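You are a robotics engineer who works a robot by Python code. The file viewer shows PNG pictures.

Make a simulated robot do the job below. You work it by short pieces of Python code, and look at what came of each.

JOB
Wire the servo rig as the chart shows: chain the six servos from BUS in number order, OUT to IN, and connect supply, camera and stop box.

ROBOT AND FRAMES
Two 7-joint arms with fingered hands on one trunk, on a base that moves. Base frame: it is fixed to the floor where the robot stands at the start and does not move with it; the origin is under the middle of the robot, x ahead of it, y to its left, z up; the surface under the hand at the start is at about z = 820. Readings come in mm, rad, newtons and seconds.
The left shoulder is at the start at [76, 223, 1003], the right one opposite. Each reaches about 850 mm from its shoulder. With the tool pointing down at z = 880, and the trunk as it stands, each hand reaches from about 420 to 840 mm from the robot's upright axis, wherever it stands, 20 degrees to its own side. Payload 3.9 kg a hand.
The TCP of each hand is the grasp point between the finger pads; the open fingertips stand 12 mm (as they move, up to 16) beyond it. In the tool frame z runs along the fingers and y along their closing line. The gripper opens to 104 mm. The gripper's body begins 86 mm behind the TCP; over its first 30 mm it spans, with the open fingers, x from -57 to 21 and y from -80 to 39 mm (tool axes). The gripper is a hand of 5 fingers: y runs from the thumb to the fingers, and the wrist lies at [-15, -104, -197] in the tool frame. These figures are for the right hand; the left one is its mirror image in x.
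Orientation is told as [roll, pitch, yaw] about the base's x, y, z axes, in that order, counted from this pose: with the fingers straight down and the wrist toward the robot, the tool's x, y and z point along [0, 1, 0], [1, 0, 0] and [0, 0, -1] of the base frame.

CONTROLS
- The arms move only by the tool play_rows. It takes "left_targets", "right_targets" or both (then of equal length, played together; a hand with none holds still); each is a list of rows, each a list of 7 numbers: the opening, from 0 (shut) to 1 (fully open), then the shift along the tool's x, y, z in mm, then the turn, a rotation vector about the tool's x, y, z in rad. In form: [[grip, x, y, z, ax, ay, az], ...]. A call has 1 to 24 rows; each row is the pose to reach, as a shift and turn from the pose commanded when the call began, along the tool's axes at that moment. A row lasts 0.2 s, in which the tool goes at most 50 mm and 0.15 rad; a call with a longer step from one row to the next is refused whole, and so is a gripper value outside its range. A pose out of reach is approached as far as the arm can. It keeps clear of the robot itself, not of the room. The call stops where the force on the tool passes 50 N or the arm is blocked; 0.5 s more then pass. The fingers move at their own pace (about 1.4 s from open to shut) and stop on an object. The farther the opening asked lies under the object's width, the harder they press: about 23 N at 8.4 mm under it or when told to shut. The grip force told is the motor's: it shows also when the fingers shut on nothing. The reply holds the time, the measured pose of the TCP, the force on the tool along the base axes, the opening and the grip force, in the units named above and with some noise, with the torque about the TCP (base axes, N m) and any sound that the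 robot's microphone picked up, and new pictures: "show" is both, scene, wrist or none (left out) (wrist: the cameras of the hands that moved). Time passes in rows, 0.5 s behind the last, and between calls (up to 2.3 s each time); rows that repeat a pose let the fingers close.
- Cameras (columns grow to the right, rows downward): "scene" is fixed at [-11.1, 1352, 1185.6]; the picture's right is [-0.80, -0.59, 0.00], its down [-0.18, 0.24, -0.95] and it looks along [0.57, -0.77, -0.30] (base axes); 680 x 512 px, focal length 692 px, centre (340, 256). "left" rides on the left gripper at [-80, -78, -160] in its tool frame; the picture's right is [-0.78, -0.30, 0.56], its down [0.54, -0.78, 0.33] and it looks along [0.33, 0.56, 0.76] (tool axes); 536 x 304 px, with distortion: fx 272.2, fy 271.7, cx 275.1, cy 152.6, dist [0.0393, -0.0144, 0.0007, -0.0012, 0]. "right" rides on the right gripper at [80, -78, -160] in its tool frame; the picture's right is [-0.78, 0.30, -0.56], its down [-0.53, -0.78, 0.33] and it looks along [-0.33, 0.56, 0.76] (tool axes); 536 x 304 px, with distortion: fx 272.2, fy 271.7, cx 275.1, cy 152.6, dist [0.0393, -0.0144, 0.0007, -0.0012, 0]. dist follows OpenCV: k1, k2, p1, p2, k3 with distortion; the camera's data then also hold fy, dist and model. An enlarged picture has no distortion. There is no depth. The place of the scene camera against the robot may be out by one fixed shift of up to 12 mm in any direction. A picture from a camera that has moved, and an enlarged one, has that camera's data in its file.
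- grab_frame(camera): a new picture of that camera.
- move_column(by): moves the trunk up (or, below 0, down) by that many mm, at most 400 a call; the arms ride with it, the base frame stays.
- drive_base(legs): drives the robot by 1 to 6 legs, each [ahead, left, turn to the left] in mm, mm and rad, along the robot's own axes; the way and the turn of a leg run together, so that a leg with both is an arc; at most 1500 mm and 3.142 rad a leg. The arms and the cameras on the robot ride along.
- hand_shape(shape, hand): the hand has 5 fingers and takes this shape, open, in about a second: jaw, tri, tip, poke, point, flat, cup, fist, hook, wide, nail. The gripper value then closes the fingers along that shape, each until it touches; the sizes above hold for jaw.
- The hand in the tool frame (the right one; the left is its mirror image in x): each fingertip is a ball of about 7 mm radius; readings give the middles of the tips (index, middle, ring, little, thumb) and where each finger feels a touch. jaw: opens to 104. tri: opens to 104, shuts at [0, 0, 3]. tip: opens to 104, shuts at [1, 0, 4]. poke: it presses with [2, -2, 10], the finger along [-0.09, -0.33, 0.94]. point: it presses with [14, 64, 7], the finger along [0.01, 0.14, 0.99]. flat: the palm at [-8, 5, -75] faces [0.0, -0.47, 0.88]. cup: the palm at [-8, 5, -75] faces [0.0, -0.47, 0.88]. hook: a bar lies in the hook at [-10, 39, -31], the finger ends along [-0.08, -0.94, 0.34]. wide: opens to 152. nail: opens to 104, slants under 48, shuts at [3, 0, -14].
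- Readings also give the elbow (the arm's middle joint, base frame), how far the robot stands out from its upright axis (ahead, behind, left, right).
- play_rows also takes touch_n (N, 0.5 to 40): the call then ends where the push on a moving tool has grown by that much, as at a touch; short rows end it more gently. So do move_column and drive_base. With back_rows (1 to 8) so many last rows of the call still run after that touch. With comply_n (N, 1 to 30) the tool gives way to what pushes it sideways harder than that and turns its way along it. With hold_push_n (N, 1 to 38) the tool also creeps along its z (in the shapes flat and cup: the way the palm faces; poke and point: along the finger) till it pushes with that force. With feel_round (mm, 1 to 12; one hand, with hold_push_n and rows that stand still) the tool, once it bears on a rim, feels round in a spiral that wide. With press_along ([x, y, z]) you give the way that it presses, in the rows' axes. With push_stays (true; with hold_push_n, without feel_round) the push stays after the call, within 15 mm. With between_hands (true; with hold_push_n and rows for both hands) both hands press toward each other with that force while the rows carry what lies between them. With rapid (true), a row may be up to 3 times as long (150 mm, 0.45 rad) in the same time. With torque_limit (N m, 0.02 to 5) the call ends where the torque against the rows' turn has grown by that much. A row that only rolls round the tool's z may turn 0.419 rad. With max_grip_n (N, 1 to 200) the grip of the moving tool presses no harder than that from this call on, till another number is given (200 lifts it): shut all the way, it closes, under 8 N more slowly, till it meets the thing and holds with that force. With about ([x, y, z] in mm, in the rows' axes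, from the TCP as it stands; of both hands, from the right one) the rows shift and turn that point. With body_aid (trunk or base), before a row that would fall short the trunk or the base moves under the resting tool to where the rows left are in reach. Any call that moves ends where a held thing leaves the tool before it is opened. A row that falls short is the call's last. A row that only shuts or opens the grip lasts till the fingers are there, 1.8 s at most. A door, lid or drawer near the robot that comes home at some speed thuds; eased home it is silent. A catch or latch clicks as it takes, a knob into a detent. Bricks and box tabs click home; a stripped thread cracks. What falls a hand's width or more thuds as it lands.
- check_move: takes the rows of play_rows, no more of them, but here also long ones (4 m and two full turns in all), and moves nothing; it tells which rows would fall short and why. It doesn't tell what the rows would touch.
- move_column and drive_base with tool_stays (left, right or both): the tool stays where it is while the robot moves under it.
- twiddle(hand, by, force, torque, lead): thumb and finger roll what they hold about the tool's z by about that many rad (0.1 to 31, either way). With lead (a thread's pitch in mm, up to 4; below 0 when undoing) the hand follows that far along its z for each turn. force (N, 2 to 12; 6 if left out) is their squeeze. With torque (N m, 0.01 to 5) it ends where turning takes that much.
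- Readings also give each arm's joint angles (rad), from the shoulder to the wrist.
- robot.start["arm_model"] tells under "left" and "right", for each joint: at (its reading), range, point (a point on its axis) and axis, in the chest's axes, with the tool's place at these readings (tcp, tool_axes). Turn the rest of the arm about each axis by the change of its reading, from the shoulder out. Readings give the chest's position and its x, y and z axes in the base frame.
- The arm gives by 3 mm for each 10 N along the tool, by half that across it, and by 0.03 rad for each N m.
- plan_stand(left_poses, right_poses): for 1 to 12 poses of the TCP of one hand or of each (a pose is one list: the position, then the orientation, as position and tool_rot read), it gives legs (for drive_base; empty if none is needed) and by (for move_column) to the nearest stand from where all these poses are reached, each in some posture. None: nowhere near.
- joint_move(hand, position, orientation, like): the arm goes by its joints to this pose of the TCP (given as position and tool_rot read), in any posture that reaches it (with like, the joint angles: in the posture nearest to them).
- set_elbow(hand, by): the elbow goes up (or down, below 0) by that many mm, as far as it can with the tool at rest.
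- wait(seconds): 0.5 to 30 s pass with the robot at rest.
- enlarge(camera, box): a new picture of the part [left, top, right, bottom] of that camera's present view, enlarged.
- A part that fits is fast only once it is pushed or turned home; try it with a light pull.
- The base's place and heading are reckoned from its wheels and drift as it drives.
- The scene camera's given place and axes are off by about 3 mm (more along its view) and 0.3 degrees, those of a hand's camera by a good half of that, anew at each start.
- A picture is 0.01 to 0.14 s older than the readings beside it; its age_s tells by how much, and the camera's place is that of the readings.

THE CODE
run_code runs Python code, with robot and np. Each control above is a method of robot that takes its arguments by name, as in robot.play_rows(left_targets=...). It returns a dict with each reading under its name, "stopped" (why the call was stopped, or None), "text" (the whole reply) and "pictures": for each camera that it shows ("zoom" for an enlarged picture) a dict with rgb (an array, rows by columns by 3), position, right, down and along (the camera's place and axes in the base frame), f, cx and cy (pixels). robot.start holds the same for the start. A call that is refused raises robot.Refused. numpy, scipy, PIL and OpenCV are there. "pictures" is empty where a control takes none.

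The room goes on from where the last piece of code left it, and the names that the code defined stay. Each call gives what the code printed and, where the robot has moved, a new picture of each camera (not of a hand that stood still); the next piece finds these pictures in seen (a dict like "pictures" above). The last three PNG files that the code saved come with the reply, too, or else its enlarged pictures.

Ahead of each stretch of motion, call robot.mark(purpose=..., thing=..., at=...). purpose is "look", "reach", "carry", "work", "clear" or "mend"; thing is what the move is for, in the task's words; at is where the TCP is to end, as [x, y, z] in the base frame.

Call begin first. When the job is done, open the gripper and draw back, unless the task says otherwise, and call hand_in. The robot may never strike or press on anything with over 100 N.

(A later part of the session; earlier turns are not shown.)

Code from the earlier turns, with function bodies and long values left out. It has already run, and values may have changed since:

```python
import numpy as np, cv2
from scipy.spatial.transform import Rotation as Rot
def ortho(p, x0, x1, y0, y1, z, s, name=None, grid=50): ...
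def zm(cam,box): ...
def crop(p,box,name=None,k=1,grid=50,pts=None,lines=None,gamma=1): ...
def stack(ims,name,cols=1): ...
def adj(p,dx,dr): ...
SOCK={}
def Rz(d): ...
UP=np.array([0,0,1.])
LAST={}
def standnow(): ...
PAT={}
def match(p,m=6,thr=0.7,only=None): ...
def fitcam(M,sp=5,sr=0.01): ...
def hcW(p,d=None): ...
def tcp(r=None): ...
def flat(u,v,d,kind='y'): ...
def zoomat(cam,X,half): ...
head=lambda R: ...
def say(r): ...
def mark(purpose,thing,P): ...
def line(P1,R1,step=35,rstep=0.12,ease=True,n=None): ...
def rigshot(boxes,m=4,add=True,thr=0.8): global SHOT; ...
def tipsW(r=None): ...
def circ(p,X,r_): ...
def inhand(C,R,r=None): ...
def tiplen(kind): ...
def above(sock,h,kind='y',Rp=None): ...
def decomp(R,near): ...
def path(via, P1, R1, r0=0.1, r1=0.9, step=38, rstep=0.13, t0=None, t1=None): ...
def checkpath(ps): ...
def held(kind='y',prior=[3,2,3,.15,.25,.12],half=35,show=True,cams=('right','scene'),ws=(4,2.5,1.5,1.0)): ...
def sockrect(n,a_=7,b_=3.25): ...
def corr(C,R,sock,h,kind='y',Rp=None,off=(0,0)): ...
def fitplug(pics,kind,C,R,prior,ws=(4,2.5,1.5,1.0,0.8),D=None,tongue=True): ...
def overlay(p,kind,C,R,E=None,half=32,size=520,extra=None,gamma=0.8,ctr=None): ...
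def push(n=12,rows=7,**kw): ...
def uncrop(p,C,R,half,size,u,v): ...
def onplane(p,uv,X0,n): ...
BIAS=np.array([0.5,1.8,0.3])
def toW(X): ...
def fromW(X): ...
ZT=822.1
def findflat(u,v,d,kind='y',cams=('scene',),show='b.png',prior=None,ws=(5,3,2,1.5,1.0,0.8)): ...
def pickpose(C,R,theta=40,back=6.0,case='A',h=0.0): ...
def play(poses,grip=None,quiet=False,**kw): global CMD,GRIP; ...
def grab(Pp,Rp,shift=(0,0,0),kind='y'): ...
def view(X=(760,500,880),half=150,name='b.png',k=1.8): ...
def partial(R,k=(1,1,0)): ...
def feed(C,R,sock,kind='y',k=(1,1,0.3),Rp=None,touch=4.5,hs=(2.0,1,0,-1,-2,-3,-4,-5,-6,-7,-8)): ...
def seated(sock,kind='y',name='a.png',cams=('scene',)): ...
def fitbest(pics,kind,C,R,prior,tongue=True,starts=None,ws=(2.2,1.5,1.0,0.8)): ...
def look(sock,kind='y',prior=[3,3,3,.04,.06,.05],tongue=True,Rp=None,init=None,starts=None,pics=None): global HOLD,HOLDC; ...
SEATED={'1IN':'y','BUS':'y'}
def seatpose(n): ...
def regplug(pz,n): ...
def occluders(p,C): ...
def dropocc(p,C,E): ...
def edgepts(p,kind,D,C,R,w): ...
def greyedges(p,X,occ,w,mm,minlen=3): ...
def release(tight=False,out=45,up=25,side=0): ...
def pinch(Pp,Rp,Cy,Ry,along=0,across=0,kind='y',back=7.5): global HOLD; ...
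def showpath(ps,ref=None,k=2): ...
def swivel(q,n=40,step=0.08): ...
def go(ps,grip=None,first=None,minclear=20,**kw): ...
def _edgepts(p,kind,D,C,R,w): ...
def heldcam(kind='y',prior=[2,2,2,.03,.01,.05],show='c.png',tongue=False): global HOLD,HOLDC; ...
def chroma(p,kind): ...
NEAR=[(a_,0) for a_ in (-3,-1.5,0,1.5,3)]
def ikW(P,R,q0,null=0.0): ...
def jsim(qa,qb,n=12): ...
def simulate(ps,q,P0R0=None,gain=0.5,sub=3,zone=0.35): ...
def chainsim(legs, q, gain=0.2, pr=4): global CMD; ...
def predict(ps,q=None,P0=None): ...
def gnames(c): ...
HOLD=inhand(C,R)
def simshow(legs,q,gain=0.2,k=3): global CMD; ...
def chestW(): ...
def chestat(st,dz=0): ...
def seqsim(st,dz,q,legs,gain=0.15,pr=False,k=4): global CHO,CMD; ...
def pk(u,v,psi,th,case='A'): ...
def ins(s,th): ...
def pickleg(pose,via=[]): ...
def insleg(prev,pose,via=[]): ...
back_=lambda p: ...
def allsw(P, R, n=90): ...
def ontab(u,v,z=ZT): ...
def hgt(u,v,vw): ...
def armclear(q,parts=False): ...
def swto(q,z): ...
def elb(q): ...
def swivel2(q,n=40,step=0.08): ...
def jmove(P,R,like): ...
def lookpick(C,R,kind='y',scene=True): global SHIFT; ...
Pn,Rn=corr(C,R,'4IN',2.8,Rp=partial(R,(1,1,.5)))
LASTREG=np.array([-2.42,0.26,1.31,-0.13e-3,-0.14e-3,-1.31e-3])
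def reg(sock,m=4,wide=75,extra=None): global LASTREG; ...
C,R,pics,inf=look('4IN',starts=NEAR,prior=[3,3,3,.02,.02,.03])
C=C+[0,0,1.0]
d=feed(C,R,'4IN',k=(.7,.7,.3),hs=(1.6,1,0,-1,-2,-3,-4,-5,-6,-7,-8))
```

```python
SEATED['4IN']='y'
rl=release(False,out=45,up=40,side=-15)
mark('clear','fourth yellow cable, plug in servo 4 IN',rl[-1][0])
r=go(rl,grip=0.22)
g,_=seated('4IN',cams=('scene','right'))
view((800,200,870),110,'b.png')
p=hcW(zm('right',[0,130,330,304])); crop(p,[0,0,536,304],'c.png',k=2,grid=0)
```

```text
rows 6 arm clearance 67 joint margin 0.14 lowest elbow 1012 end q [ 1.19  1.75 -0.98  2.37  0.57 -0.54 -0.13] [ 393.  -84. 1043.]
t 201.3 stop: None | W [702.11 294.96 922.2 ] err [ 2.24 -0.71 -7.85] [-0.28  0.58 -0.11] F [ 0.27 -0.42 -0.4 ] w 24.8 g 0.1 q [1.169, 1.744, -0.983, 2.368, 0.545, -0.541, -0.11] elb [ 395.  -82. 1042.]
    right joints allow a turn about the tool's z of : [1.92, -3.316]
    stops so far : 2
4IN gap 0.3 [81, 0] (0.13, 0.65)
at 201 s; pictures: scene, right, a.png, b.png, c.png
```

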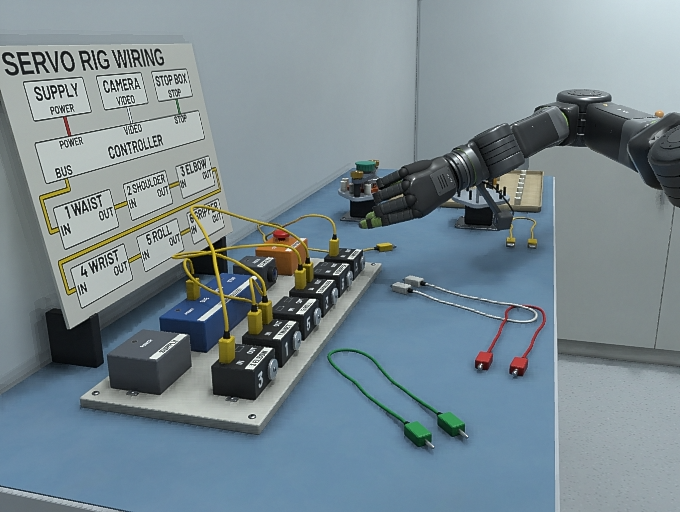

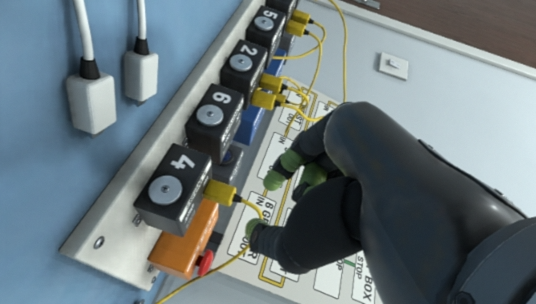

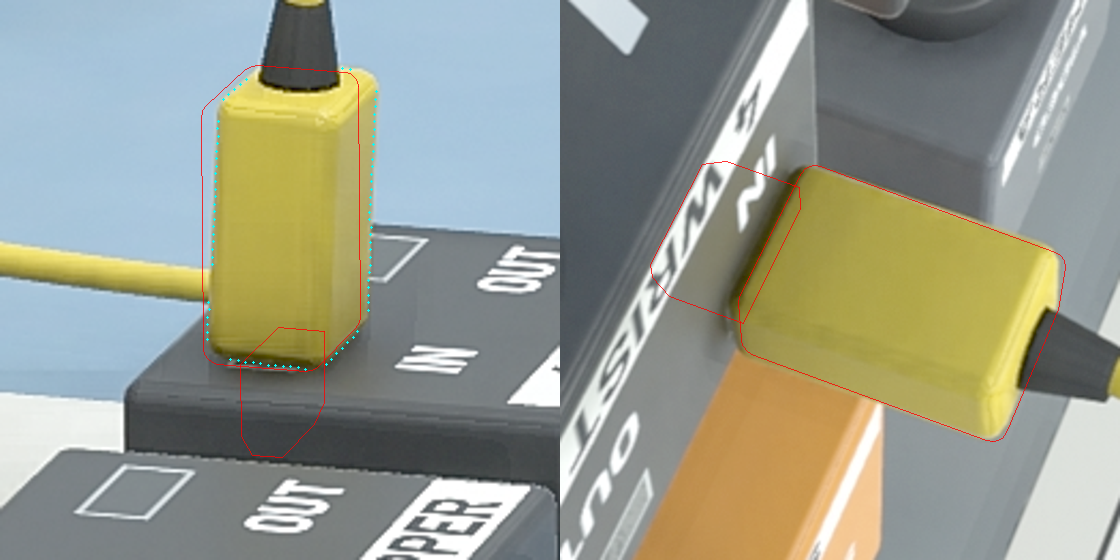

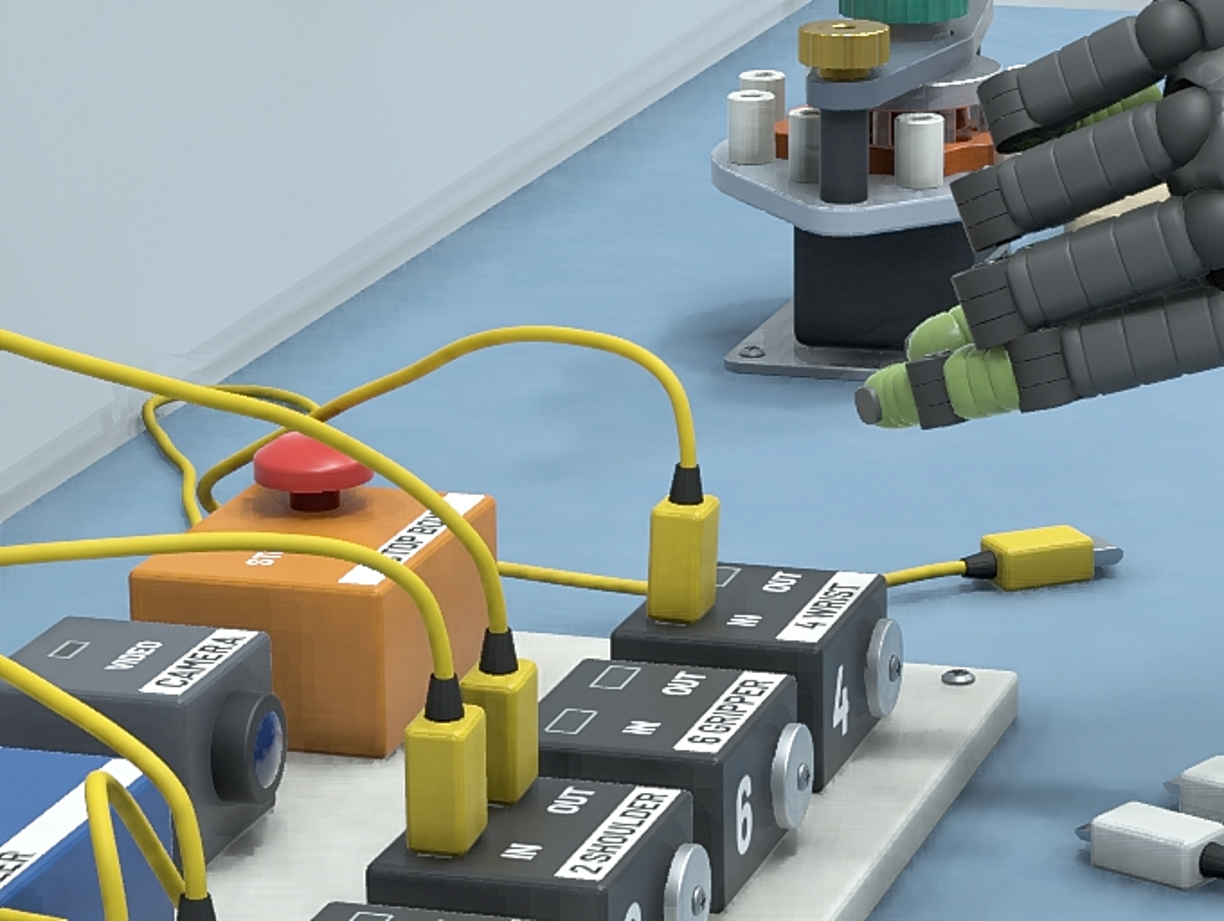

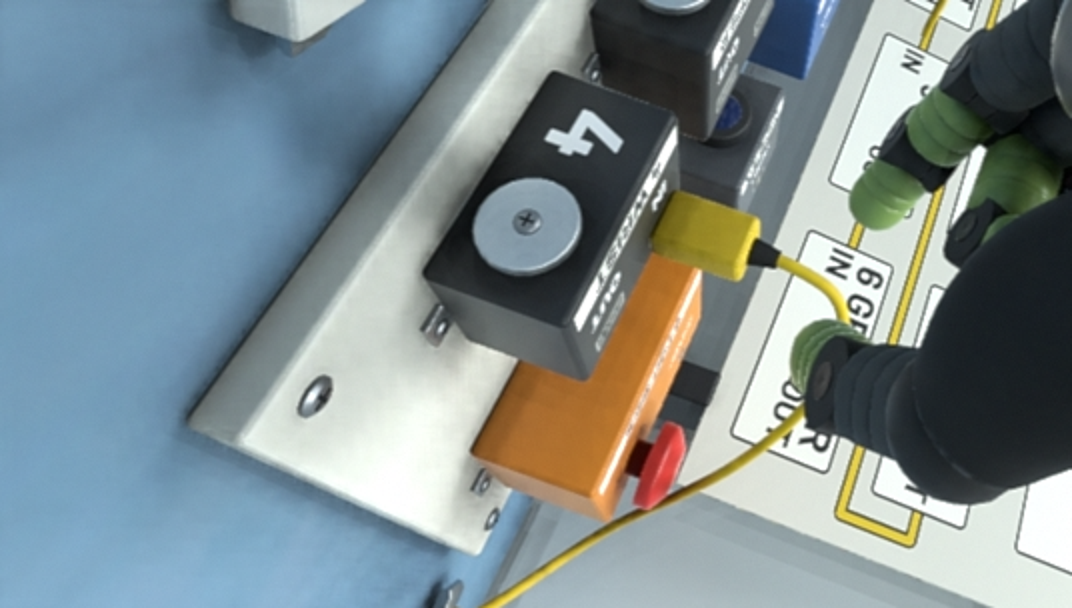

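```python
pz=zoomat('scene',np.array([720,112,830]),40); ortho(pz,680,760,70,160,ZT+11.3,6,'c.png',grid=10)
best=None
for d_ in (195,205,215):
    C_,R_=flat(716,112,d_,'y'); C_,R_,inf=fitplug([pz],'y',C_,R_,[6,6,.15,.01,.01,.25],ws=(5,3,2,1.5,1,.8)); print(C_,head(R_),inf['n'],inf['med'])
    sc=sum(inf['n'])*inf['med'][1]
    if best is None or sc>best[0]: best=(sc,C_,R_)
_,Cy,Ry=best
overlay(pz,'y',Cy,Ry,half=35,size=600).save('b.png')
```

```text
[714.25 115.4  827.74] -172.10354411950453 [50, 17] (0.2, 0.67)
[715.55 113.69 827.75] -151.27636282072174 [79, 18] (0.31, 0.47)
[715.83 113.44 827.74] -144.4812540860886 [83, 18] (0.15, 0.83)
at 201 s; pictures: c.png, b.png
```

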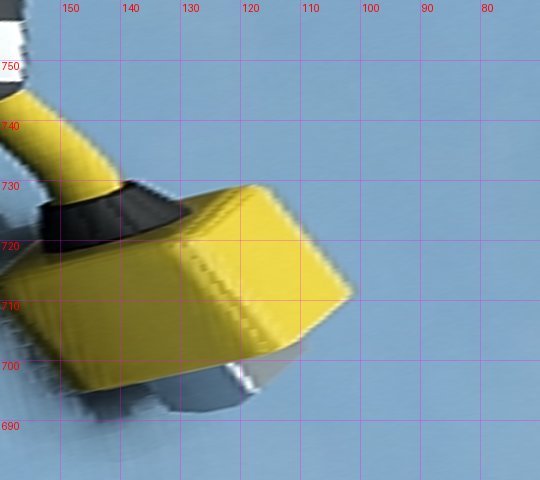

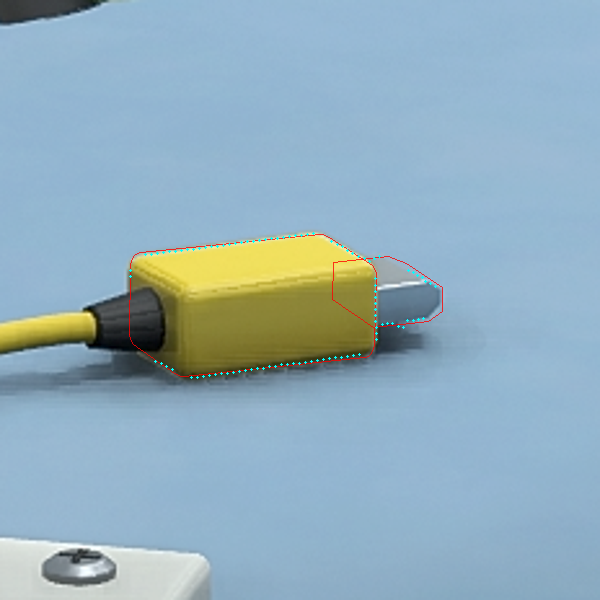

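```python
Cy,Ry=findflat(715.8,113.4,217,'y',ws=(2,1.5,1,.8))
psi_=head(Ry)%360
for off,th in ((0,25),(0,20),(-10,25),(-17,25)):
    Pp,Rp=pickpose(Cy,Rz(off)@Ry,th,8,'A')
    ps=path([[700,220,935],Pp+[-4,10,70]],Pp+UP*16,Rp,r0=.05,r1=.8)+[(Pp,Rp)]
    o,cl,mg=predict(ps); print(off,th,len(ps),round(cl),round(mg,2),o[-1][0],o[-1][1].round(),checkpath(ps)[:400])
```

```text
plug [715.81 113.57 827.75] -141.8 [84, 17] (0.08, 0.89)
0 25 17 33 0.0 [ 1.89  0.9  -1.96  0.39  2.22 -2.01 -1.98] [ 566.  111. 1024.] right hand would fall short: row 14, 15, 16, 17 (row 14: joint 3, 6 at its end (1 is at the shoulder); short by 13.0 mm and 0.14 rad; no clear posture reaches the last pose from here; it does with the base 100.0 mm ahead and 0.0 to the left; it does with the tool turned by [0.07, -0.244, 0.07] rad about the base axes; with body_aid the robot looks for a place from which the rows are in reach)
0 20 17 29 0.0 [ 1.92  1.02 -1.87  0.6   2.2  -2.01 -1.91] [ 552.   75. 1028.] every row is in reach
-10 25 17 31 0.0 [ 1.84  0.95 -1.74  0.39  2.15 -2.01 -1.81] [ 561.   96. 1016.] right hand would fall short: row 14, 15, 16, 17 (row 14: joint 3, 6 at its end (1 is at the shoulder); short by 9.0 mm and 0.087 rad; no clear posture reaches the last pose from here; it does with the base 100.0 mm ahead and 0.0 to the left; it does with the tool turned by [0.035, -0.244, 0.07] rad about the base axes; with body_aid the robot looks for a place from which the rows are in reach)
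-17 25 17 32 0.0 [ 1.8   1.01 -1.59  0.45  2.12 -2.01 -1.66] [ 554.   79. 1011.] right hand would fall short: row 14, 15, 16 (row 14: joint 3, 6 at its end (1 is at the shoulder); short by 5.0 mm and 0.052 rad; another posture of the arm reaches the last pose; with body_aid the robot looks for a place from which the rows are in reach)
at 201 s; pictures: scene, b.png
```

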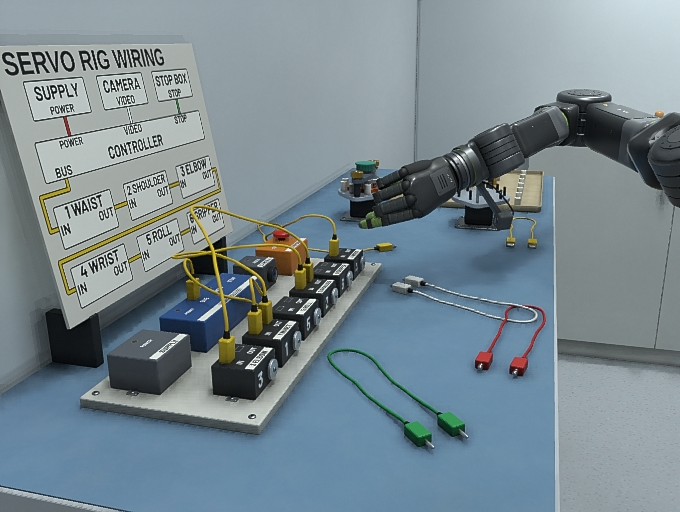

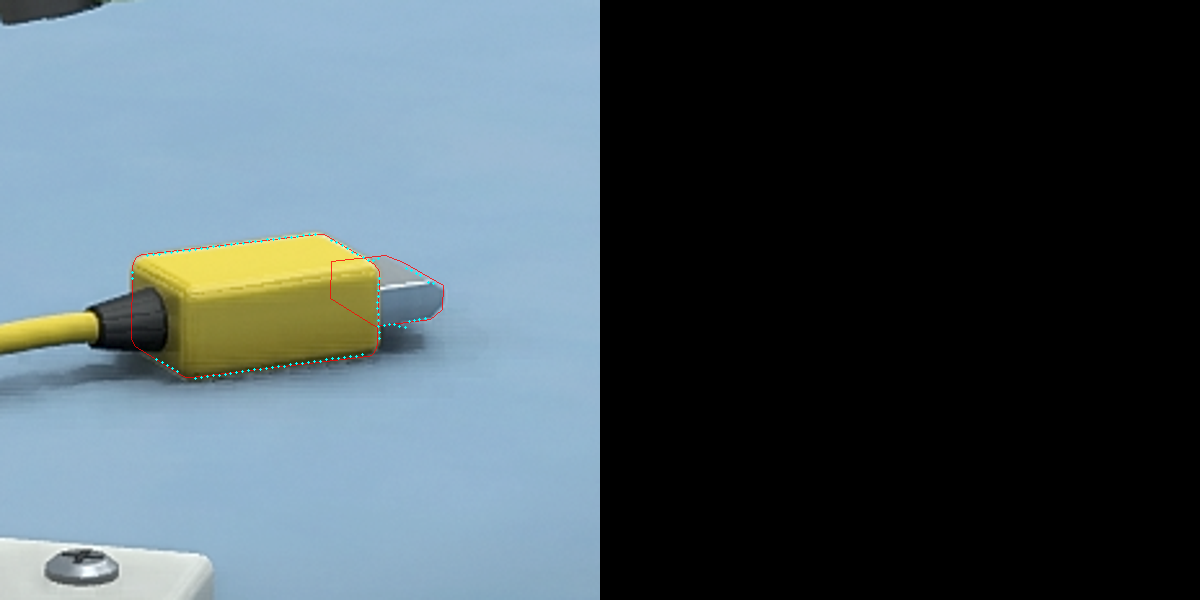

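```python
Pp,Rp=pickpose(Cy,Ry,20,8.3,'A'); Pi,Ri=ins('3OUT',20)
c_now,Cm_now=chestW(); s_now=standnow()
L_=[([[700,220,935],Pp+[-4,10,60]],Pp+UP*16,Rp,dict(r0=.05,r1=.8,t0=.05,t1=.97)),([],Pp,Rp,{}),([Pp+[-4,6,45],[690,220,940],[680,420,945],Pi+[-45,-25,40]],Pi+UP*20,Ri,dict(r0=.05,r1=.7,t0=.0,t1=.8)),([],Pi,Ri,{})]
o=seqsim(s_now,0,np.array(LAST['right_joint angles']),L_,gain=0.3,pr=True,k=2); print(o)
print('camera at the end',Pi+[0,0,-5]+Ri@[80,-78,-160])
```

```text
leg 15
   [701. 274. 928.] [180. -64.] [ 1.14  1.84 -0.95  2.35  0.7  -0.43 -0.21] [ 374.  -90. 1062.] 121 0.17
   [700. 239. 934.] [187. -52.] [ 1.05  1.96 -0.82  2.17  2.86 -0.36 -2.2 ] [ 348.  -92. 1095.] 138 0.01
   [700. 214. 935.] [195. -40.] [ 0.67  2.08 -0.58  1.92  2.7  -0.66 -1.9 ] [ 359.  -66. 1151.] 157 0.16
   [704. 189. 930.] [201. -27.] [ 0.5   1.98 -0.37  1.67  2.67 -1.05 -1.86] [ 393.  -59. 1135.] 152 0.2
   [709. 164. 921.] [208. -15.] [ 0.11  1.96 -0.03  1.4   2.66 -1.39 -1.88] [ 437.  -34. 1130.] 151 0.2
   [716. 142. 908.] [214.  -3.] [-0.3   2.07  0.18  1.12  2.74 -1.65 -1.99] [ 482.   13. 1138.] 145 0.12
   [721. 127. 889.] [218.  11.] [-0.65  2.19  0.29  0.83  2.78 -1.88 -2.06] [ 527.   66. 1122.] 98 0.08
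   [724. 120. 851.] [218.  20.] [-0.93  2.26  0.37  0.62  2.79 -1.99 -2.08] [ 555.  100. 1081.] 72 0.01
leg 1
   [724. 120. 835.] [218.  20.] [-0.96  2.25  0.4   0.62  2.77 -1.97 -2.09] [ 556.   99. 1073.] 72 0.04
leg 20
   [718. 129. 888.] [217.  13.] [-0.69  2.16  0.42  0.83  2.7  -1.91 -1.97] [ 528.   62. 1111.] 96 0.1
   [698. 184. 930.] [211.   2.] [-0.33  2.03  0.42  1.22  2.63 -1.67 -1.7 ] [ 484.    8. 1129.] 155 0.24
   [688. 243. 941.] [205. -11.] [-0.12  1.91  0.41  1.54  2.5  -1.35 -1.48] [ 458.  -25. 1114.] 150 0.36
   [684. 299. 943.] [198. -23.] [ 0.01  1.86  0.37  1.82  2.29 -1.01 -1.26] [ 446.  -39. 1103.] 141 0.57
   [681. 357. 945.] [192. -36.] [ 0.03  1.98  0.29  2.05  1.99 -0.59 -0.92] [ 444.  -24. 1139.] 147 0.46
   [680. 420. 945.] [185. -49.] [-0.17  2.18  0.41  2.21  0.98 -0.45  0.15] [ 466.   29. 1184.] 151 0.31
   [682. 492. 943.] [181. -61.] [-0.54  2.35  0.76  2.21  0.52 -0.84  0.56] [ 519.  108. 1174.] 151 0.21
   [688. 564. 939.] [180. -69.] [-0.74  2.57  0.87  2.07  0.37 -1.02  0.65] [ 544.  189. 1163.] 128 0.0
   [704. 633. 928.] [180. -70.] [-0.94  2.57  1.05  1.85  0.38 -1.04  0.53] [ 565.  203. 1114.] 95 0.0
   [746. 653. 910.] [180. -70.] [-1.1   2.57  1.17  1.66  0.33 -0.96  0.4 ] [ 576.  211. 1073.] 49 0.0
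leg 2
   [746. 653. 890.] [180. -70.] [-1.11  2.52  1.11  1.68  0.24 -0.8   0.41] [ 577.  194. 1067.] 29 0.04
[(72, np.float64(0.01), 0, array([-0.93,  2.26,  0.37,  0.62,  2.79, -1.99, -2.08]), array([ 555.,  100., 1081.])), (72, np.float64(0.04), 0, array([-0.96,  2.25,  0.4 ,  0.62,  2.77, -1.97, -2.09]), array([ 556.,   99., 1073.])), (49, np.float64(0.0), 83, array([-1.1 ,  2.57,  1.17,  1.66,  0.33, -0.96,  0.4 ]), array([ 576.,  211., 1073.])), (29, np.float64(0.04), 83, array([-1.11,  2.52,  1.11,  1.68,  0.24, -0.8 ,  0.41]), array([ 577.,  194., 1067.]))]
camera at the end [567.96 574.97 864.25]
at 201 s; pictures: none, as the robot has not moved
```

```python
q_=np.array(LAST['right_joint angles'])
for via,kw in (([[715,225,925],Pp+[-4,10,60]],dict(r0=.35,r1=.9,t0=.0,t1=.9)),([[725,235,918],Pp+[-4,10,55]],dict(r0=.4,r1=.9,t0=.0,t1=.85)),([[705,215,915],Pp+[-4,10,50]],dict(r0=.45,r1=.9,t0=.1,t1=.9))):
    o=seqsim(s_now,0,q_,[(via,Pp+UP*16,Rp,kw)],gain=0.3,pr=True,k=3)
q2=swto(q_,995); print(q2,elb(q2))
o=seqsim(s_now,0,q2,[([[715,225,925],Pp+[-4,10,60]],Pp+UP*16,Rp,dict(r0=.35,r1=.9,t0=.0,t1=.9))]+L_[1:],gain=0.3,pr=True,k=3)
```

```text
leg 15
   [713. 239. 925.] [179. -45.] [ 0.95  1.88 -0.68  2.12  1.68 -0.53 -0.88] [ 374.  -85. 1086.] 132 0.39
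   [717. 198. 923.] [183. -24.] [ 0.97  1.72 -0.54  1.77  2.09 -1.08 -1.18] [ 407.  -77. 1050.] 99 0.74
   [718. 161. 913.] [195.  -6.] [ 1.16  1.34 -0.41  1.34  1.94 -1.8  -1.26] [480. -24. 977.] 34 0.21
   [720. 133. 898.] [210.  10.] [ 1.59  1.13 -0.81  0.87  1.81 -2.01 -1.51] [532.  38. 993.] 70 0.0
   [724. 120. 851.] [218.  20.] [ 1.81  1.01 -1.45  0.58  1.93 -2.01 -1.85] [ 554.   78. 1015.] 69 0.0
leg 16
   [712. 276. 922.] [179. -60.] [ 1.11  1.78 -0.89  2.29  0.86 -0.48 -0.31] [ 388.  -85. 1055.] 112 0.22
   [725. 235. 918.] [179. -39.] [ 0.99  1.78 -0.66  2.01  1.78 -0.71 -0.96] [ 394.  -82. 1061.] 111 0.5
   [724. 197. 913.] [182. -19.] [ 1.01  1.6  -0.52  1.68  2.01 -1.23 -1.1 ] [ 431.  -65. 1022.] 72 0.78
   [722. 163. 906.] [194.  -1.] [ 1.25  1.29 -0.5   1.26  1.91 -1.86 -1.22] [493. -11. 974.] 35 0.15
   [721. 135. 895.] [208.  14.] [ 1.64  1.1  -0.9   0.81  1.82 -2.01 -1.5 ] [538.  46. 998.] 79 0.0
   [724. 120. 851.] [218.  20.] [ 1.82  1.01 -1.5   0.58  1.96 -2.01 -1.85] [ 553.   77. 1017.] 69 0.0
leg 16
   [703. 272. 922.] [179. -65.] [ 1.17  1.83 -1.02  2.36  0.53 -0.44 -0.09] [ 376.  -90. 1057.] 116 0.15
   [705. 224. 916.] [179. -44.] [ 0.79  2.03 -0.66  2.13  1.95 -0.37 -1.08] [ 355.  -77. 1132.] 151 0.38
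   [708. 189. 910.] [182. -23.] [ 0.8   1.85 -0.52  1.8   2.23 -0.95 -1.25] [ 390.  -78. 1087.] 123 0.63
   [713. 159. 902.] [194.  -5.] [ 0.99  1.32 -0.23  1.37  1.9  -1.82 -1.23] [478. -24. 961.] 27 0.19
   [719. 135. 890.] [209.  10.] [ 1.53  1.12 -0.73  0.89  1.78 -2.01 -1.49] [532.  38. 984.] 67 0.0
   [724. 120. 851.] [218.  20.] [ 1.79  1.01 -1.4   0.57  1.9  -2.01 -1.85] [ 554.   78. 1013.] 69 0.0
[ 2.15  1.72 -1.87  2.37  0.69 -0.64 -0.35] [397.21 -83.9  994.41]
leg 15
   [713. 239. 925.] [179. -45.] [ 2.16  1.74 -1.68  2.12  1.52 -0.85 -0.86] [391. -87. 995.] 76 0.39
   [717. 198. 923.] [183. -24.] [ 2.19  1.64 -1.63  1.77  1.94 -1.21 -1.1 ] [ 418.  -73. 1008.] 68 0.74
   [718. 161. 913.] [195.  -6.] [ 2.16  1.45 -1.67  1.34  2.17 -1.62 -1.36] [ 465.  -40. 1029.] 70 0.39
   [720. 133. 898.] [210.  10.] [ 2.09  1.2  -1.75  0.9   2.22 -2.   -1.62] [ 518.   20. 1047.] 95 0.01
   [724. 120. 851.] [218.  20.] [ 2.    1.01 -2.    0.61  2.27 -2.01 -1.9 ] [ 551.   75. 1042.] 71 0.0
leg 1
   [724. 120. 835.] [218.  20.] [ 1.86  0.82 -2.04  0.24  2.32 -2.01 -2.1 ] [ 573.  134. 1016.] 52 0.0
leg 20
   [718. 129. 888.] [217.  13.] [ 1.44  0.17 -2.15  0.03  2.48 -2.01 -2.7 ] [534. 331. 889.] -58 0.0
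   [690. 216. 940.] [208.  -5.] [-1.15 -0.4  -2.57  0.03 -2.86 -2.01  3.  ] [-70. 180. 970.] 197 0.0
   [684. 299. 943.] [198. -23.] [-1.15 -0.4  -2.57  0.03 -2.86 -2.01  3.  ] [-70. 180. 970.] 197 0.0
   [680. 388. 945.] [188. -43.] [-1.15 -0.4  -2.57  0.03 -2.86 -2.01  3.  ] [-70. 180. 970.] 197 0.0
   [682. 492. 943.] [181. -61.] [-1.15 -0.4  -2.57  0.03 -2.86 -2.01  3.  ] [-70. 180. 970.] 197 0.0
   [693. 599. 935.] [180. -70.] [-1.15 -0.4  -2.57  0.03 -2.86 -2.01  3.  ] [-70. 180. 970.] 197 0.0
   [746. 653. 910.] [180. -70.] [-1.15 -0.4  -2.57  0.03 -2.86 -2.01  3.  ] [-70. 180. 970.] 197 0.0
leg 2
   [746. 653. 890.] [180. -70.] [2.08 2.57 2.49 0.69 1.31 1.74 3.  ] [110. -68. 916.] 197 0.0
at 201 s; pictures: none, as the robot has not moved
```

```python
Pp,Rp=pickpose(Cy,Ry,20,8.3,'A')
ps=path([[715,225,927],Pp+[-5,12,60]],Pp+UP*16,Rp,r0=.35,r1=.9,t0=.0,t1=.97)
print(checkpath(ps+[(Pp,Rp)]))
mark('reach','fourth yellow cable, second plug',Pp)
r=go(ps,grip=0.23)
if r is not None and r['stopped'] is None: Cy,Ry=lookpick(Cy,Ry)
```

```text
every row is in reach
rows 15 arm clearance 35 joint margin 0.0 lowest elbow 975 end q [ 1.83  1.01 -1.52  0.56  1.97 -2.01 -1.87] [ 554.   79. 1019.]
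t 205.3 stop: None | W [724.97 119.31 848.9 ] err [ 0.59 -0.38 -2.02] [ 0.13 -0.26 -0.19] F [ 1.35 -0.39 -0.3 ] w 24.8 g 0.0 q [2.093, 0.949, -2.419, 0.602, 2.55, -2.019, -2.005] elb [ 548.   86. 1072.]
    right joints allow a turn about the tool's z of : [3.84, 0.0]
    stops so far : 2
scene sees plug at [715.78 113.68 827.75] -138.6 [74, 0] (0.09, 0.97)
hand camera sees plug at [718.53 113.97 827.74] -139.6 [74, 0] (0.09, 0.99)
pinch point in plug axes by hand camera [-4.81  3.04 17.84] heading error -2.3
at 205 s; pictures: scene, right, a.png
```

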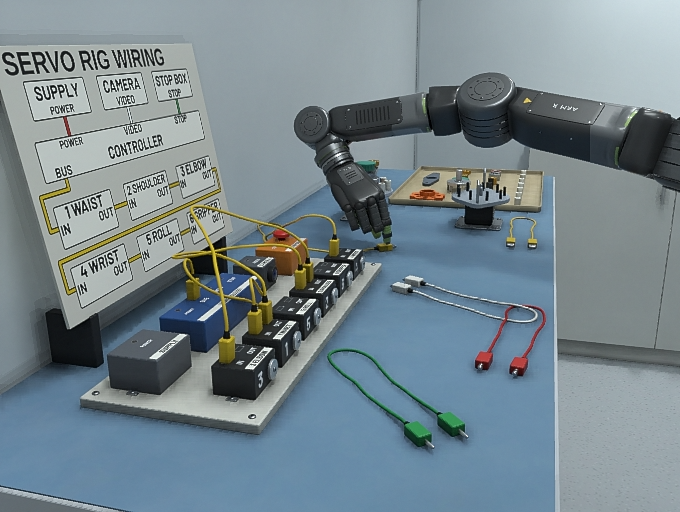

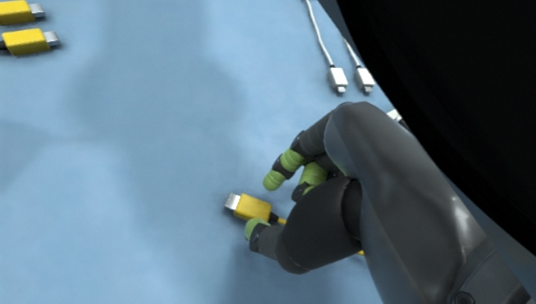

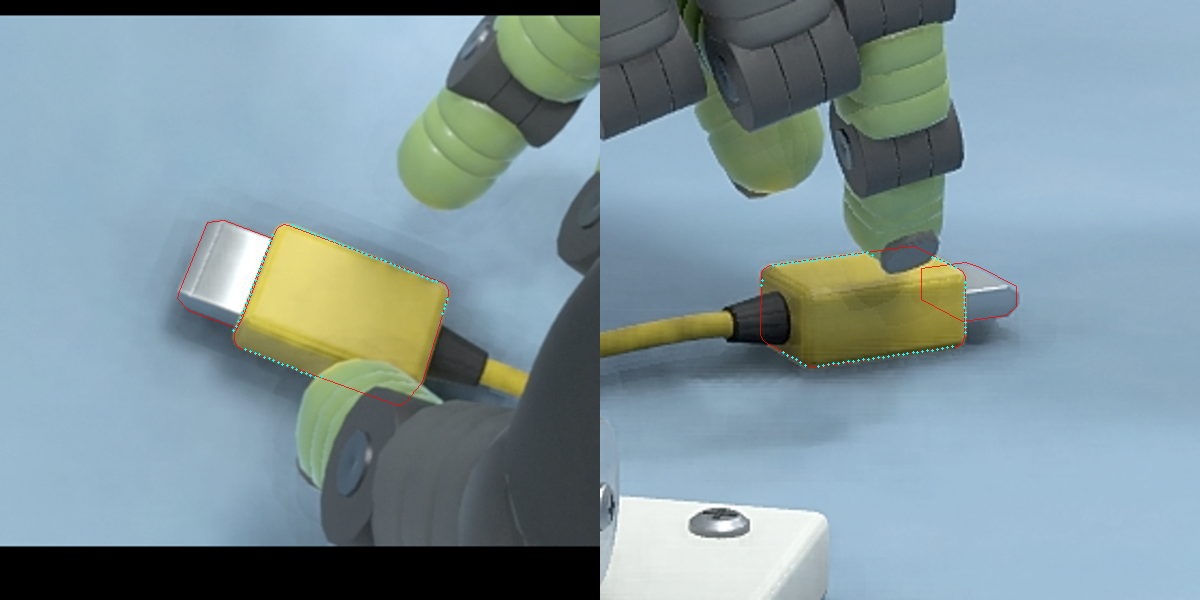

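```python
out=pinch(Pp,Rp,Cy,Ry,along=-3.6,across=-2.6,kind='y',back=8)
P,Rt=tcp(); P1,R1=above('3OUT',14); print(P1,decomp(R1,80))
ps=path([P+[-6,8,42],[690,220,935],[680,420,940],P1+[-50,-20,14]],P1,R1,r0=.04,r1=.45,t0=.0,t1=.85)
o,cl,mg=predict(ps+[(P1-UP*25,R1)]); print(len(ps),cl,mg,[int(e[2]) for q,e in o[::2]],o[-1][0]); showpath(ps,'4IN')
for q,e in o[::2]: print(q,e.round())
```

```text
t 208.1 stop: stopped in row 10 (right hand): the force on the tool changed by as much as was asked; the commanded pose now lies on the row's line, as far along as the tool got | W [724.7 125.8 832.4] err [-1.33  2.18  1.47] [-0.05 -0.41 -0.07] F [0.45 0.37 1.5 ] w 23.2 g 0.0 q [1.988, 0.949, -2.276, 0.579, 2.478, -2.005, -1.997] elb [ 553.   89. 1058.]
    right_touch : [None, None, None, None, [-6.2, -22.7, 11.5]]
    right joints allow a turn about the tool's z of : [4.189, 0.0]
    stops so far : 2
    stopped in row 10 (right hand) : the force on the tool changed by as much as was asked; the commanded pose now lies on the row's line, as far along as the tool got
touch height error -2.5
t 210.5 stop: None | W [724.86 125.96 832.9 ] err [0.16 0.15 0.5 ] [ 0.09  0.07 -0.  ] F [-0.45 -0.37 -0.3 ] w 14.3 g 10.0 q [1.995, 0.956, -2.278, 0.595, 2.477, -2.002, -1.99] elb [ 551.   88. 1059.]
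    right_mean force : [0.06, 0.05, 0.57]
    right_touch : [[-0.4, 9.6, 2.9], None, None, None, [1.2, -6.9, 2.9]]
    right joints allow a turn about the tool's z of : [4.189, 0.0]
    stops so far : 2
[1.6, 13.1, 3.9] [0.6, -13.7, 1.9]
held (hand cam) [10.51 -1.73  8.93] [-178.55  -19.72   -5.05] [76, 0] (0.07, 0.95)
[746.83 653.64 916.31] (np.float64(179.74174379611708), np.float64(-70.2672634604527), array([-0.03,  0.  ,  0.08]))
20 63.791543209001844 0.006381050029596658 [1068, 1084, 1072, 1056, 1055, 1079, 1101, 1105, 1096, 1083, 1063] [ 1.92  0.44 -1.98  1.62  0.15 -0.94  0.55]
20 every row is in reach
[716. 139. 885.] [214.  13.] cam [ 726.   52. 1060.] wrist [ 824.   88. 1074.] 172
[696. 189. 926.] [203.   4.] cam [ 664.   89. 1091.] wrist [ 764.  104. 1121.] 132
[688. 237. 936.] [193.  -6.] cam [ 613.  137. 1085.] wrist [ 707.  131. 1131.] 100
[684. 288. 938.] [183. -16.] cam [ 567.  198. 1066.] wrist [ 649.  174. 1127.] 79
[681. 347. 939.] [177. -29.] cam [ 530.  272. 1036.] wrist [ 593.  237. 1113.] 89
[680. 419. 940.] [178. -43.] cam [509. 344. 996.] wrist [ 551.  309. 1086.] 138
[681. 494. 939.] [179. -56.] cam [502. 418. 957.] wrist [ 524.  384. 1054.] 203
[686. 566. 936.] [179. -65.] cam [506. 491. 924.] wrist [ 512.  457. 1023.] 270
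[700. 638. 929.] [180. -70.] cam [522. 563. 902.] wrist [ 519.  528. 1001.] 336
[747. 654. 916.] [180. -70.] cam [569. 578. 889.] wrist [566. 544. 988.] 347
[ 2.07  1.   -2.23  0.68  2.43 -2.   -1.93] [ 545.   70. 1068.]
[ 2.32  1.21 -2.13  1.07  2.39 -1.83 -1.59] [ 505.    8. 1084.]
[ 2.45  1.36 -2.06  1.41  2.31 -1.56 -1.27] [ 475.  -28. 1072.]
[ 2.48  1.45 -2.02  1.7   2.13 -1.27 -1.01] [ 457.  -46. 1057.]
[ 2.48  1.45 -2.01  1.96  1.81 -1.   -0.65] [ 457.  -46. 1056.]
[ 2.43  1.31 -2.04  2.15  1.3  -0.82 -0.2 ] [ 482.  -19. 1079.]
[ 2.29  1.08 -2.01  2.21  0.74 -0.86  0.25] [ 524.   42. 1102.]
[ 2.15  0.82 -1.97  2.14  0.42 -1.02  0.45] [ 558.  124. 1106.]
[ 2.05  0.57 -1.97  1.96  0.25 -1.12  0.52] [ 571.  207. 1097.]
[ 1.99  0.45 -1.97  1.7   0.23 -0.99  0.51] [ 571.  248. 1083.]
[ 1.92  0.44 -1.98  1.62  0.15 -0.94  0.55] [ 573.  255. 1063.]
at 211 s; pictures: scene, right, c.png
```

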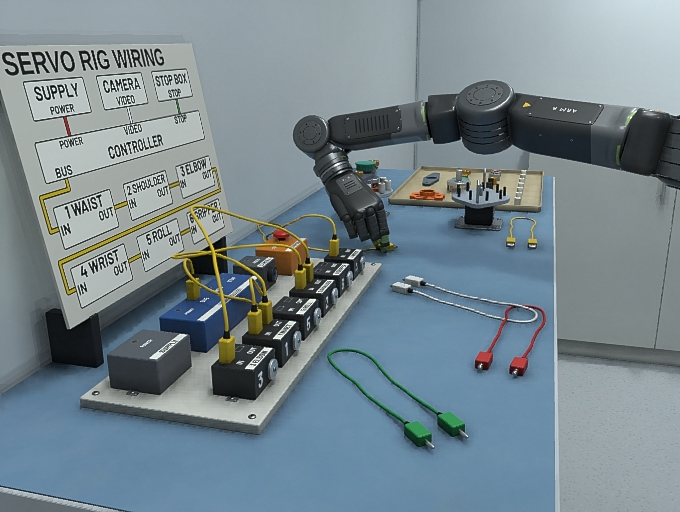

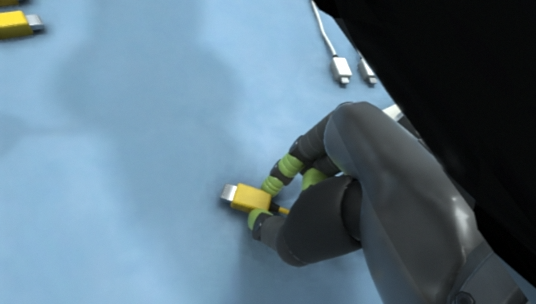

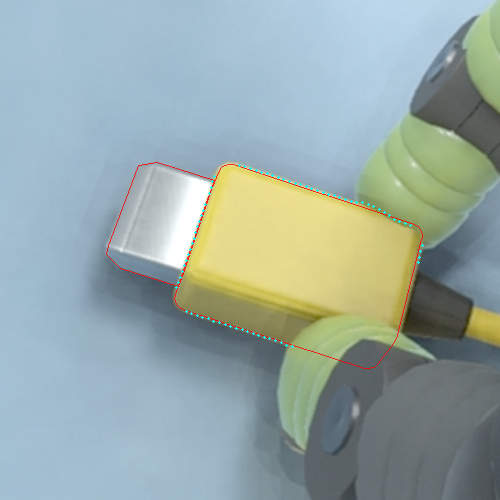

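```python
mark('carry','fourth yellow cable, plug to servo 3 OUT',P1)
r=play(ps[:15])
view((760,380,900),200,'b.png')
```

```text
t 214.0 stop: None | W [680.28 529.8  937.6 ] err [-2.82  0.1  -0.35] [-0.16  0.28 -0.02] F [-0.83 -0.23 -0.1 ] w 15.1 g 10.4 q [2.166, 0.824, -1.981, 2.14, 0.435, -1.009, 0.457] elb [ 553.  126. 1108.]
    right_touch : [[0.6, 9.4, 3.1], None, None, None, [1.3, -7.5, 2.6]]
    right joints allow a turn about the tool's z of : [3.142, -3.84]
    stops so far : 2
at 214 s; pictures: scene, right, b.png
```

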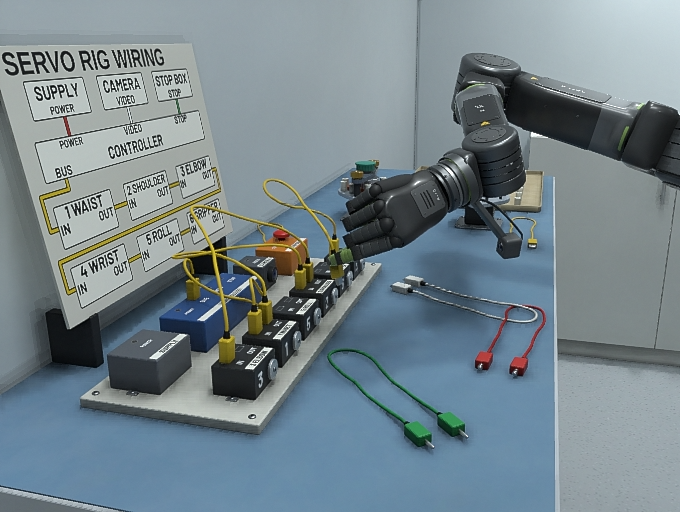

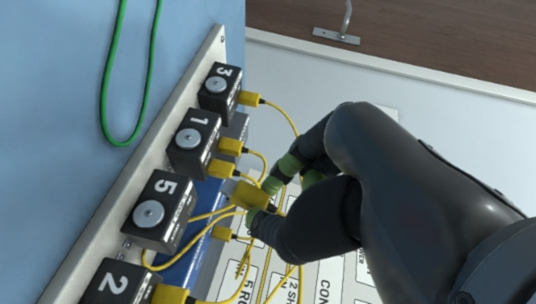

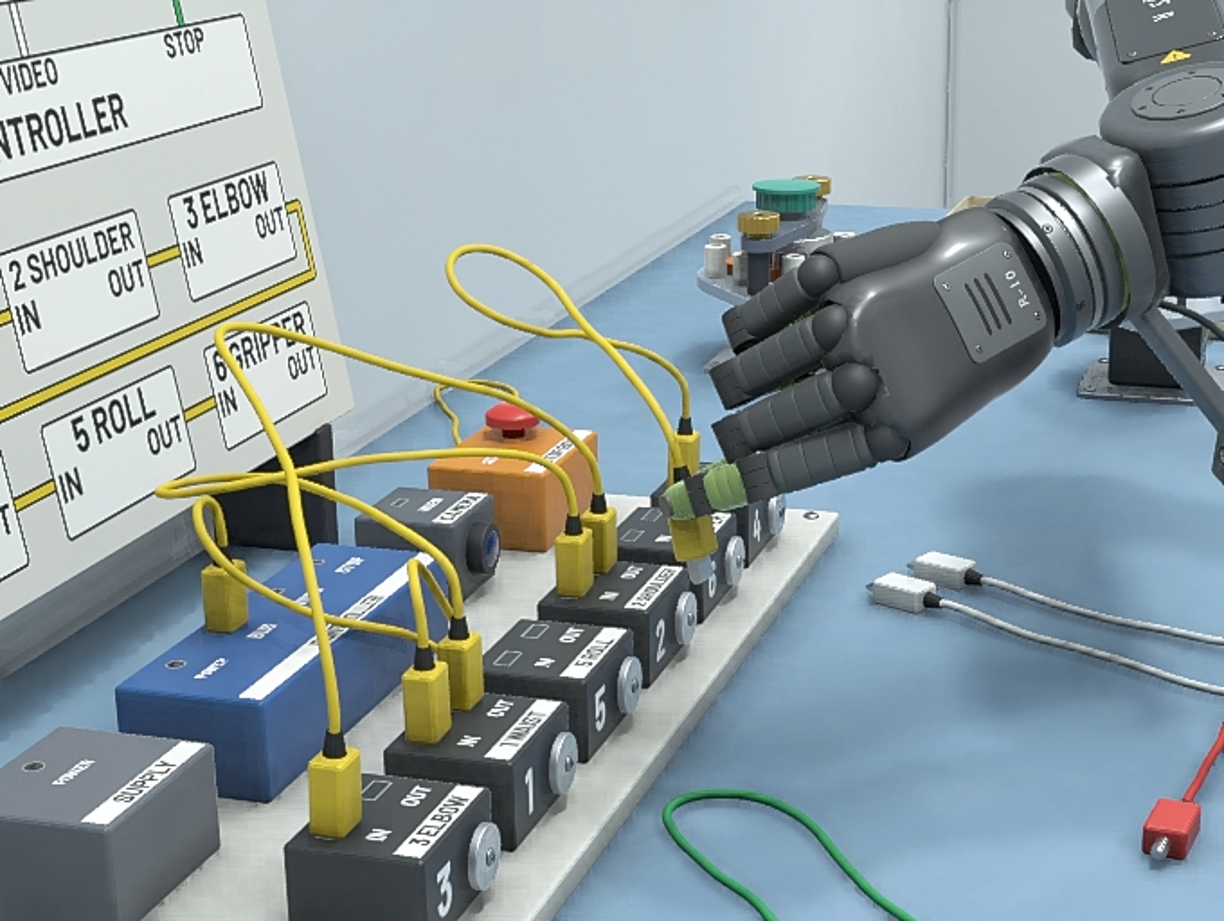

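```python
r=play(ps[15:17])
if r['stopped'] is None:
    heldcam('y',prior=[2,2,2,.05,.08,.08]); P1,R1=above('3OUT',14); print(P1,decomp(R1,80))
    view((760,500,900),200,'b.png')
```

```text
t 216.3 stop: None | W [691.63 601.92 934.7 ] err [ 1.58 -1.17  0.79] [ 0.06 -0.07  0.2 ] F [ 0.34 -0.23 -0.2 ] w 15.0 g 10.1 q [2.054, 0.588, -1.97, 1.96, 0.237, -1.1, 0.522] elb [ 568.  204. 1094.]
    right_touch : [[1.2, 8.8, 2.3], None, None, None, [0.9, -7.1, 1.6]]
    right joints allow a turn about the tool's z of : [3.142, -3.665]
    stops so far : 2
held (hand cam) [10.41 -1.95  8.28] [-179.55  -18.16   -2.51] [37, 0] (0.12, 0.81)
[747.06 654.43 915.85] (np.float64(179.6669004300325), np.float64(-71.8375213115173), array([-0.01,  0.  ,  0.04]))
at 217 s; pictures: scene, right, c.png, b.png
```

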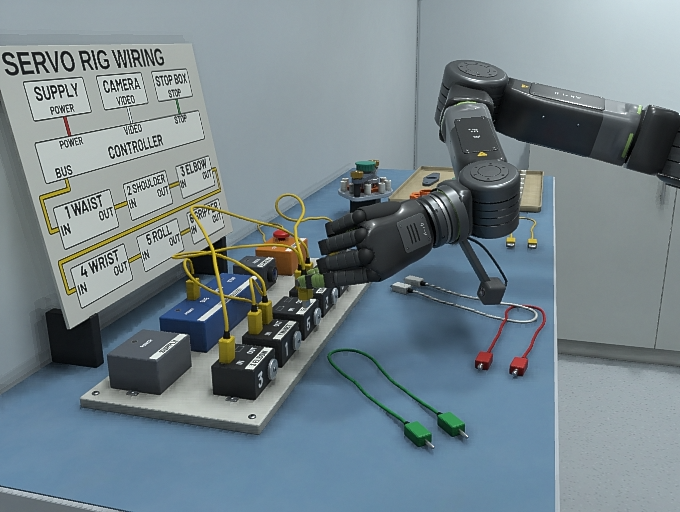

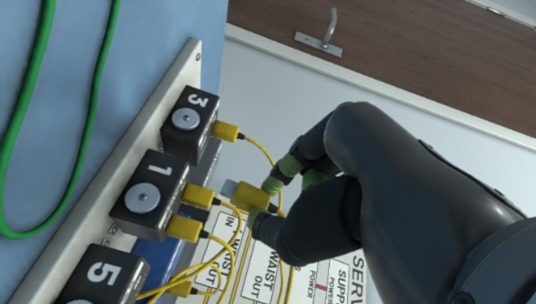

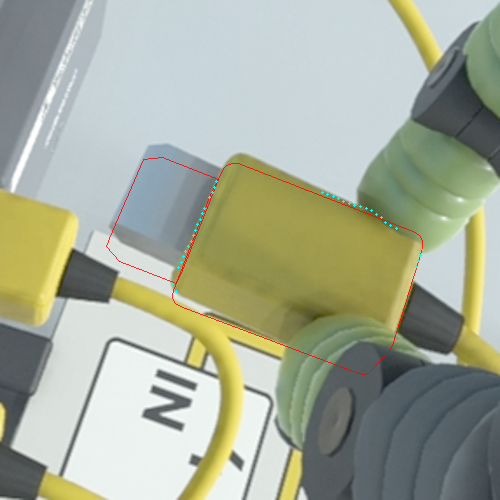

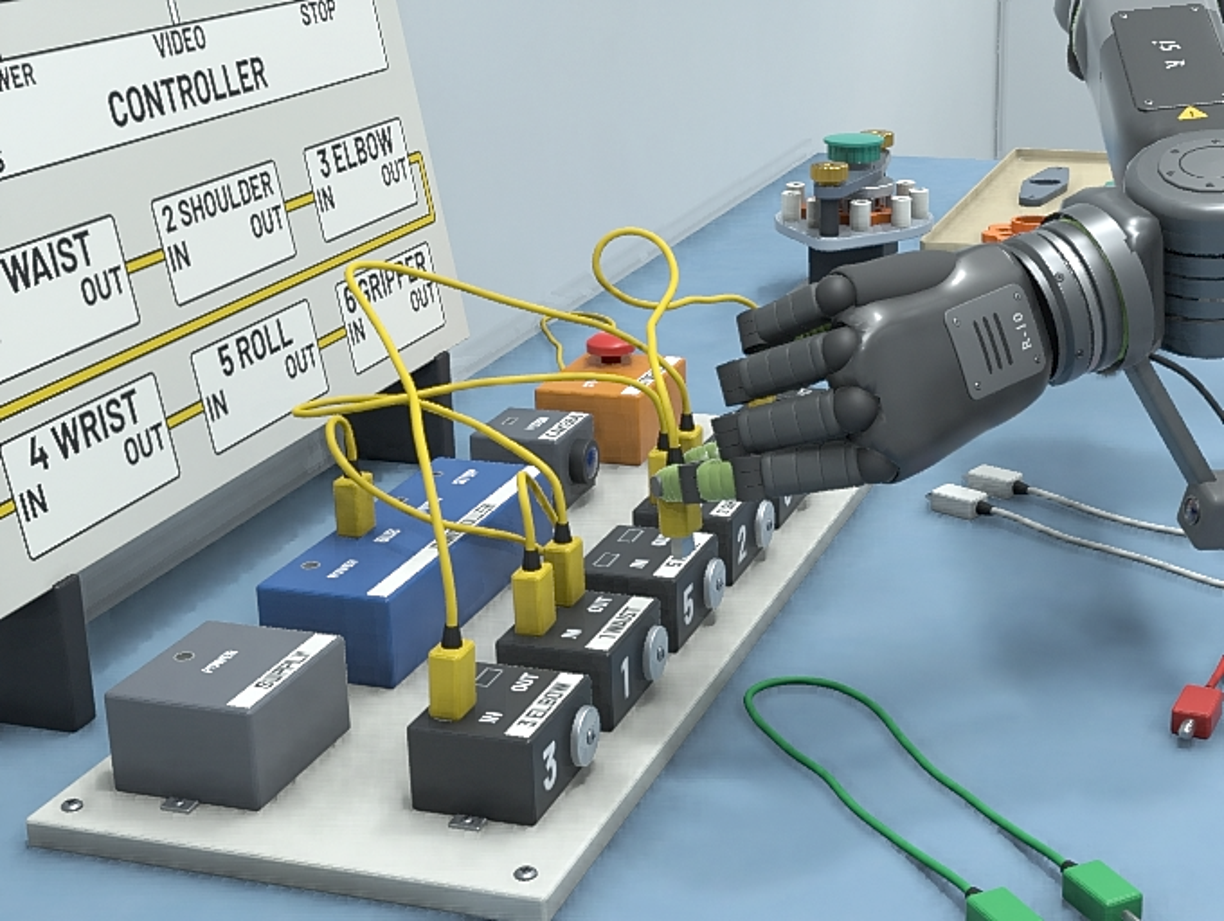

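```python
P,Rt=tcp(); C,R=P-BIAS+Rt@HOLD[0],Rt@HOLD[1]
p=zoomat('right',C+R[:,0]*3,26); s_=zoomat('scene',C+UP*3,32)
outs=[]
for a_ in (4,8,12,16):
    dR=Rot.from_rotvec(R[:,2]*np.radians(-a_)).as_matrix(); pv=C-R[:,0]*11
    c_,r_,inf=fitplug([p],'y',pv+dR@(C-pv),dR@R,[2,2,2,.06,.1,.1],ws=(2,1.5,1,.8),tongue=True); outs.append((sum(inf['n'])*inf['med'][1],c_,r_,list(p['E'])))
    h_=inhand(c_+BIAS,r_); print(a_,h_[0],Rot.from_matrix(h_[1]).as_euler('xyz',degrees=True),inf['n'],inf['med'])
_,C,R,p['E']=max(outs,key=lambda o:o[0]); s_['E']=[]
stack([overlay(q,'y',C,R,half=30,size=700,gamma=0.6) for q in (p,s_)],'a.png',cols=2)
```

```text
4 [11.39 -2.28  7.61] [-179.63  -19.77   -3.18] [29, 24] (0.13, 0.89)
8 [11.08  0.26  9.21] [-179.02  -19.42    3.17] [62, 35] (0.08, 0.9)
12 [10.93  0.37  9.55] [-179.15  -21.5     4.28] [62, 35] (0.09, 0.81)
16 [11.2  -0.34  9.03] [175.84 -18.06  12.44] [41, 23] (0.27, 0.56)
at 217 s; pictures: a.png
```

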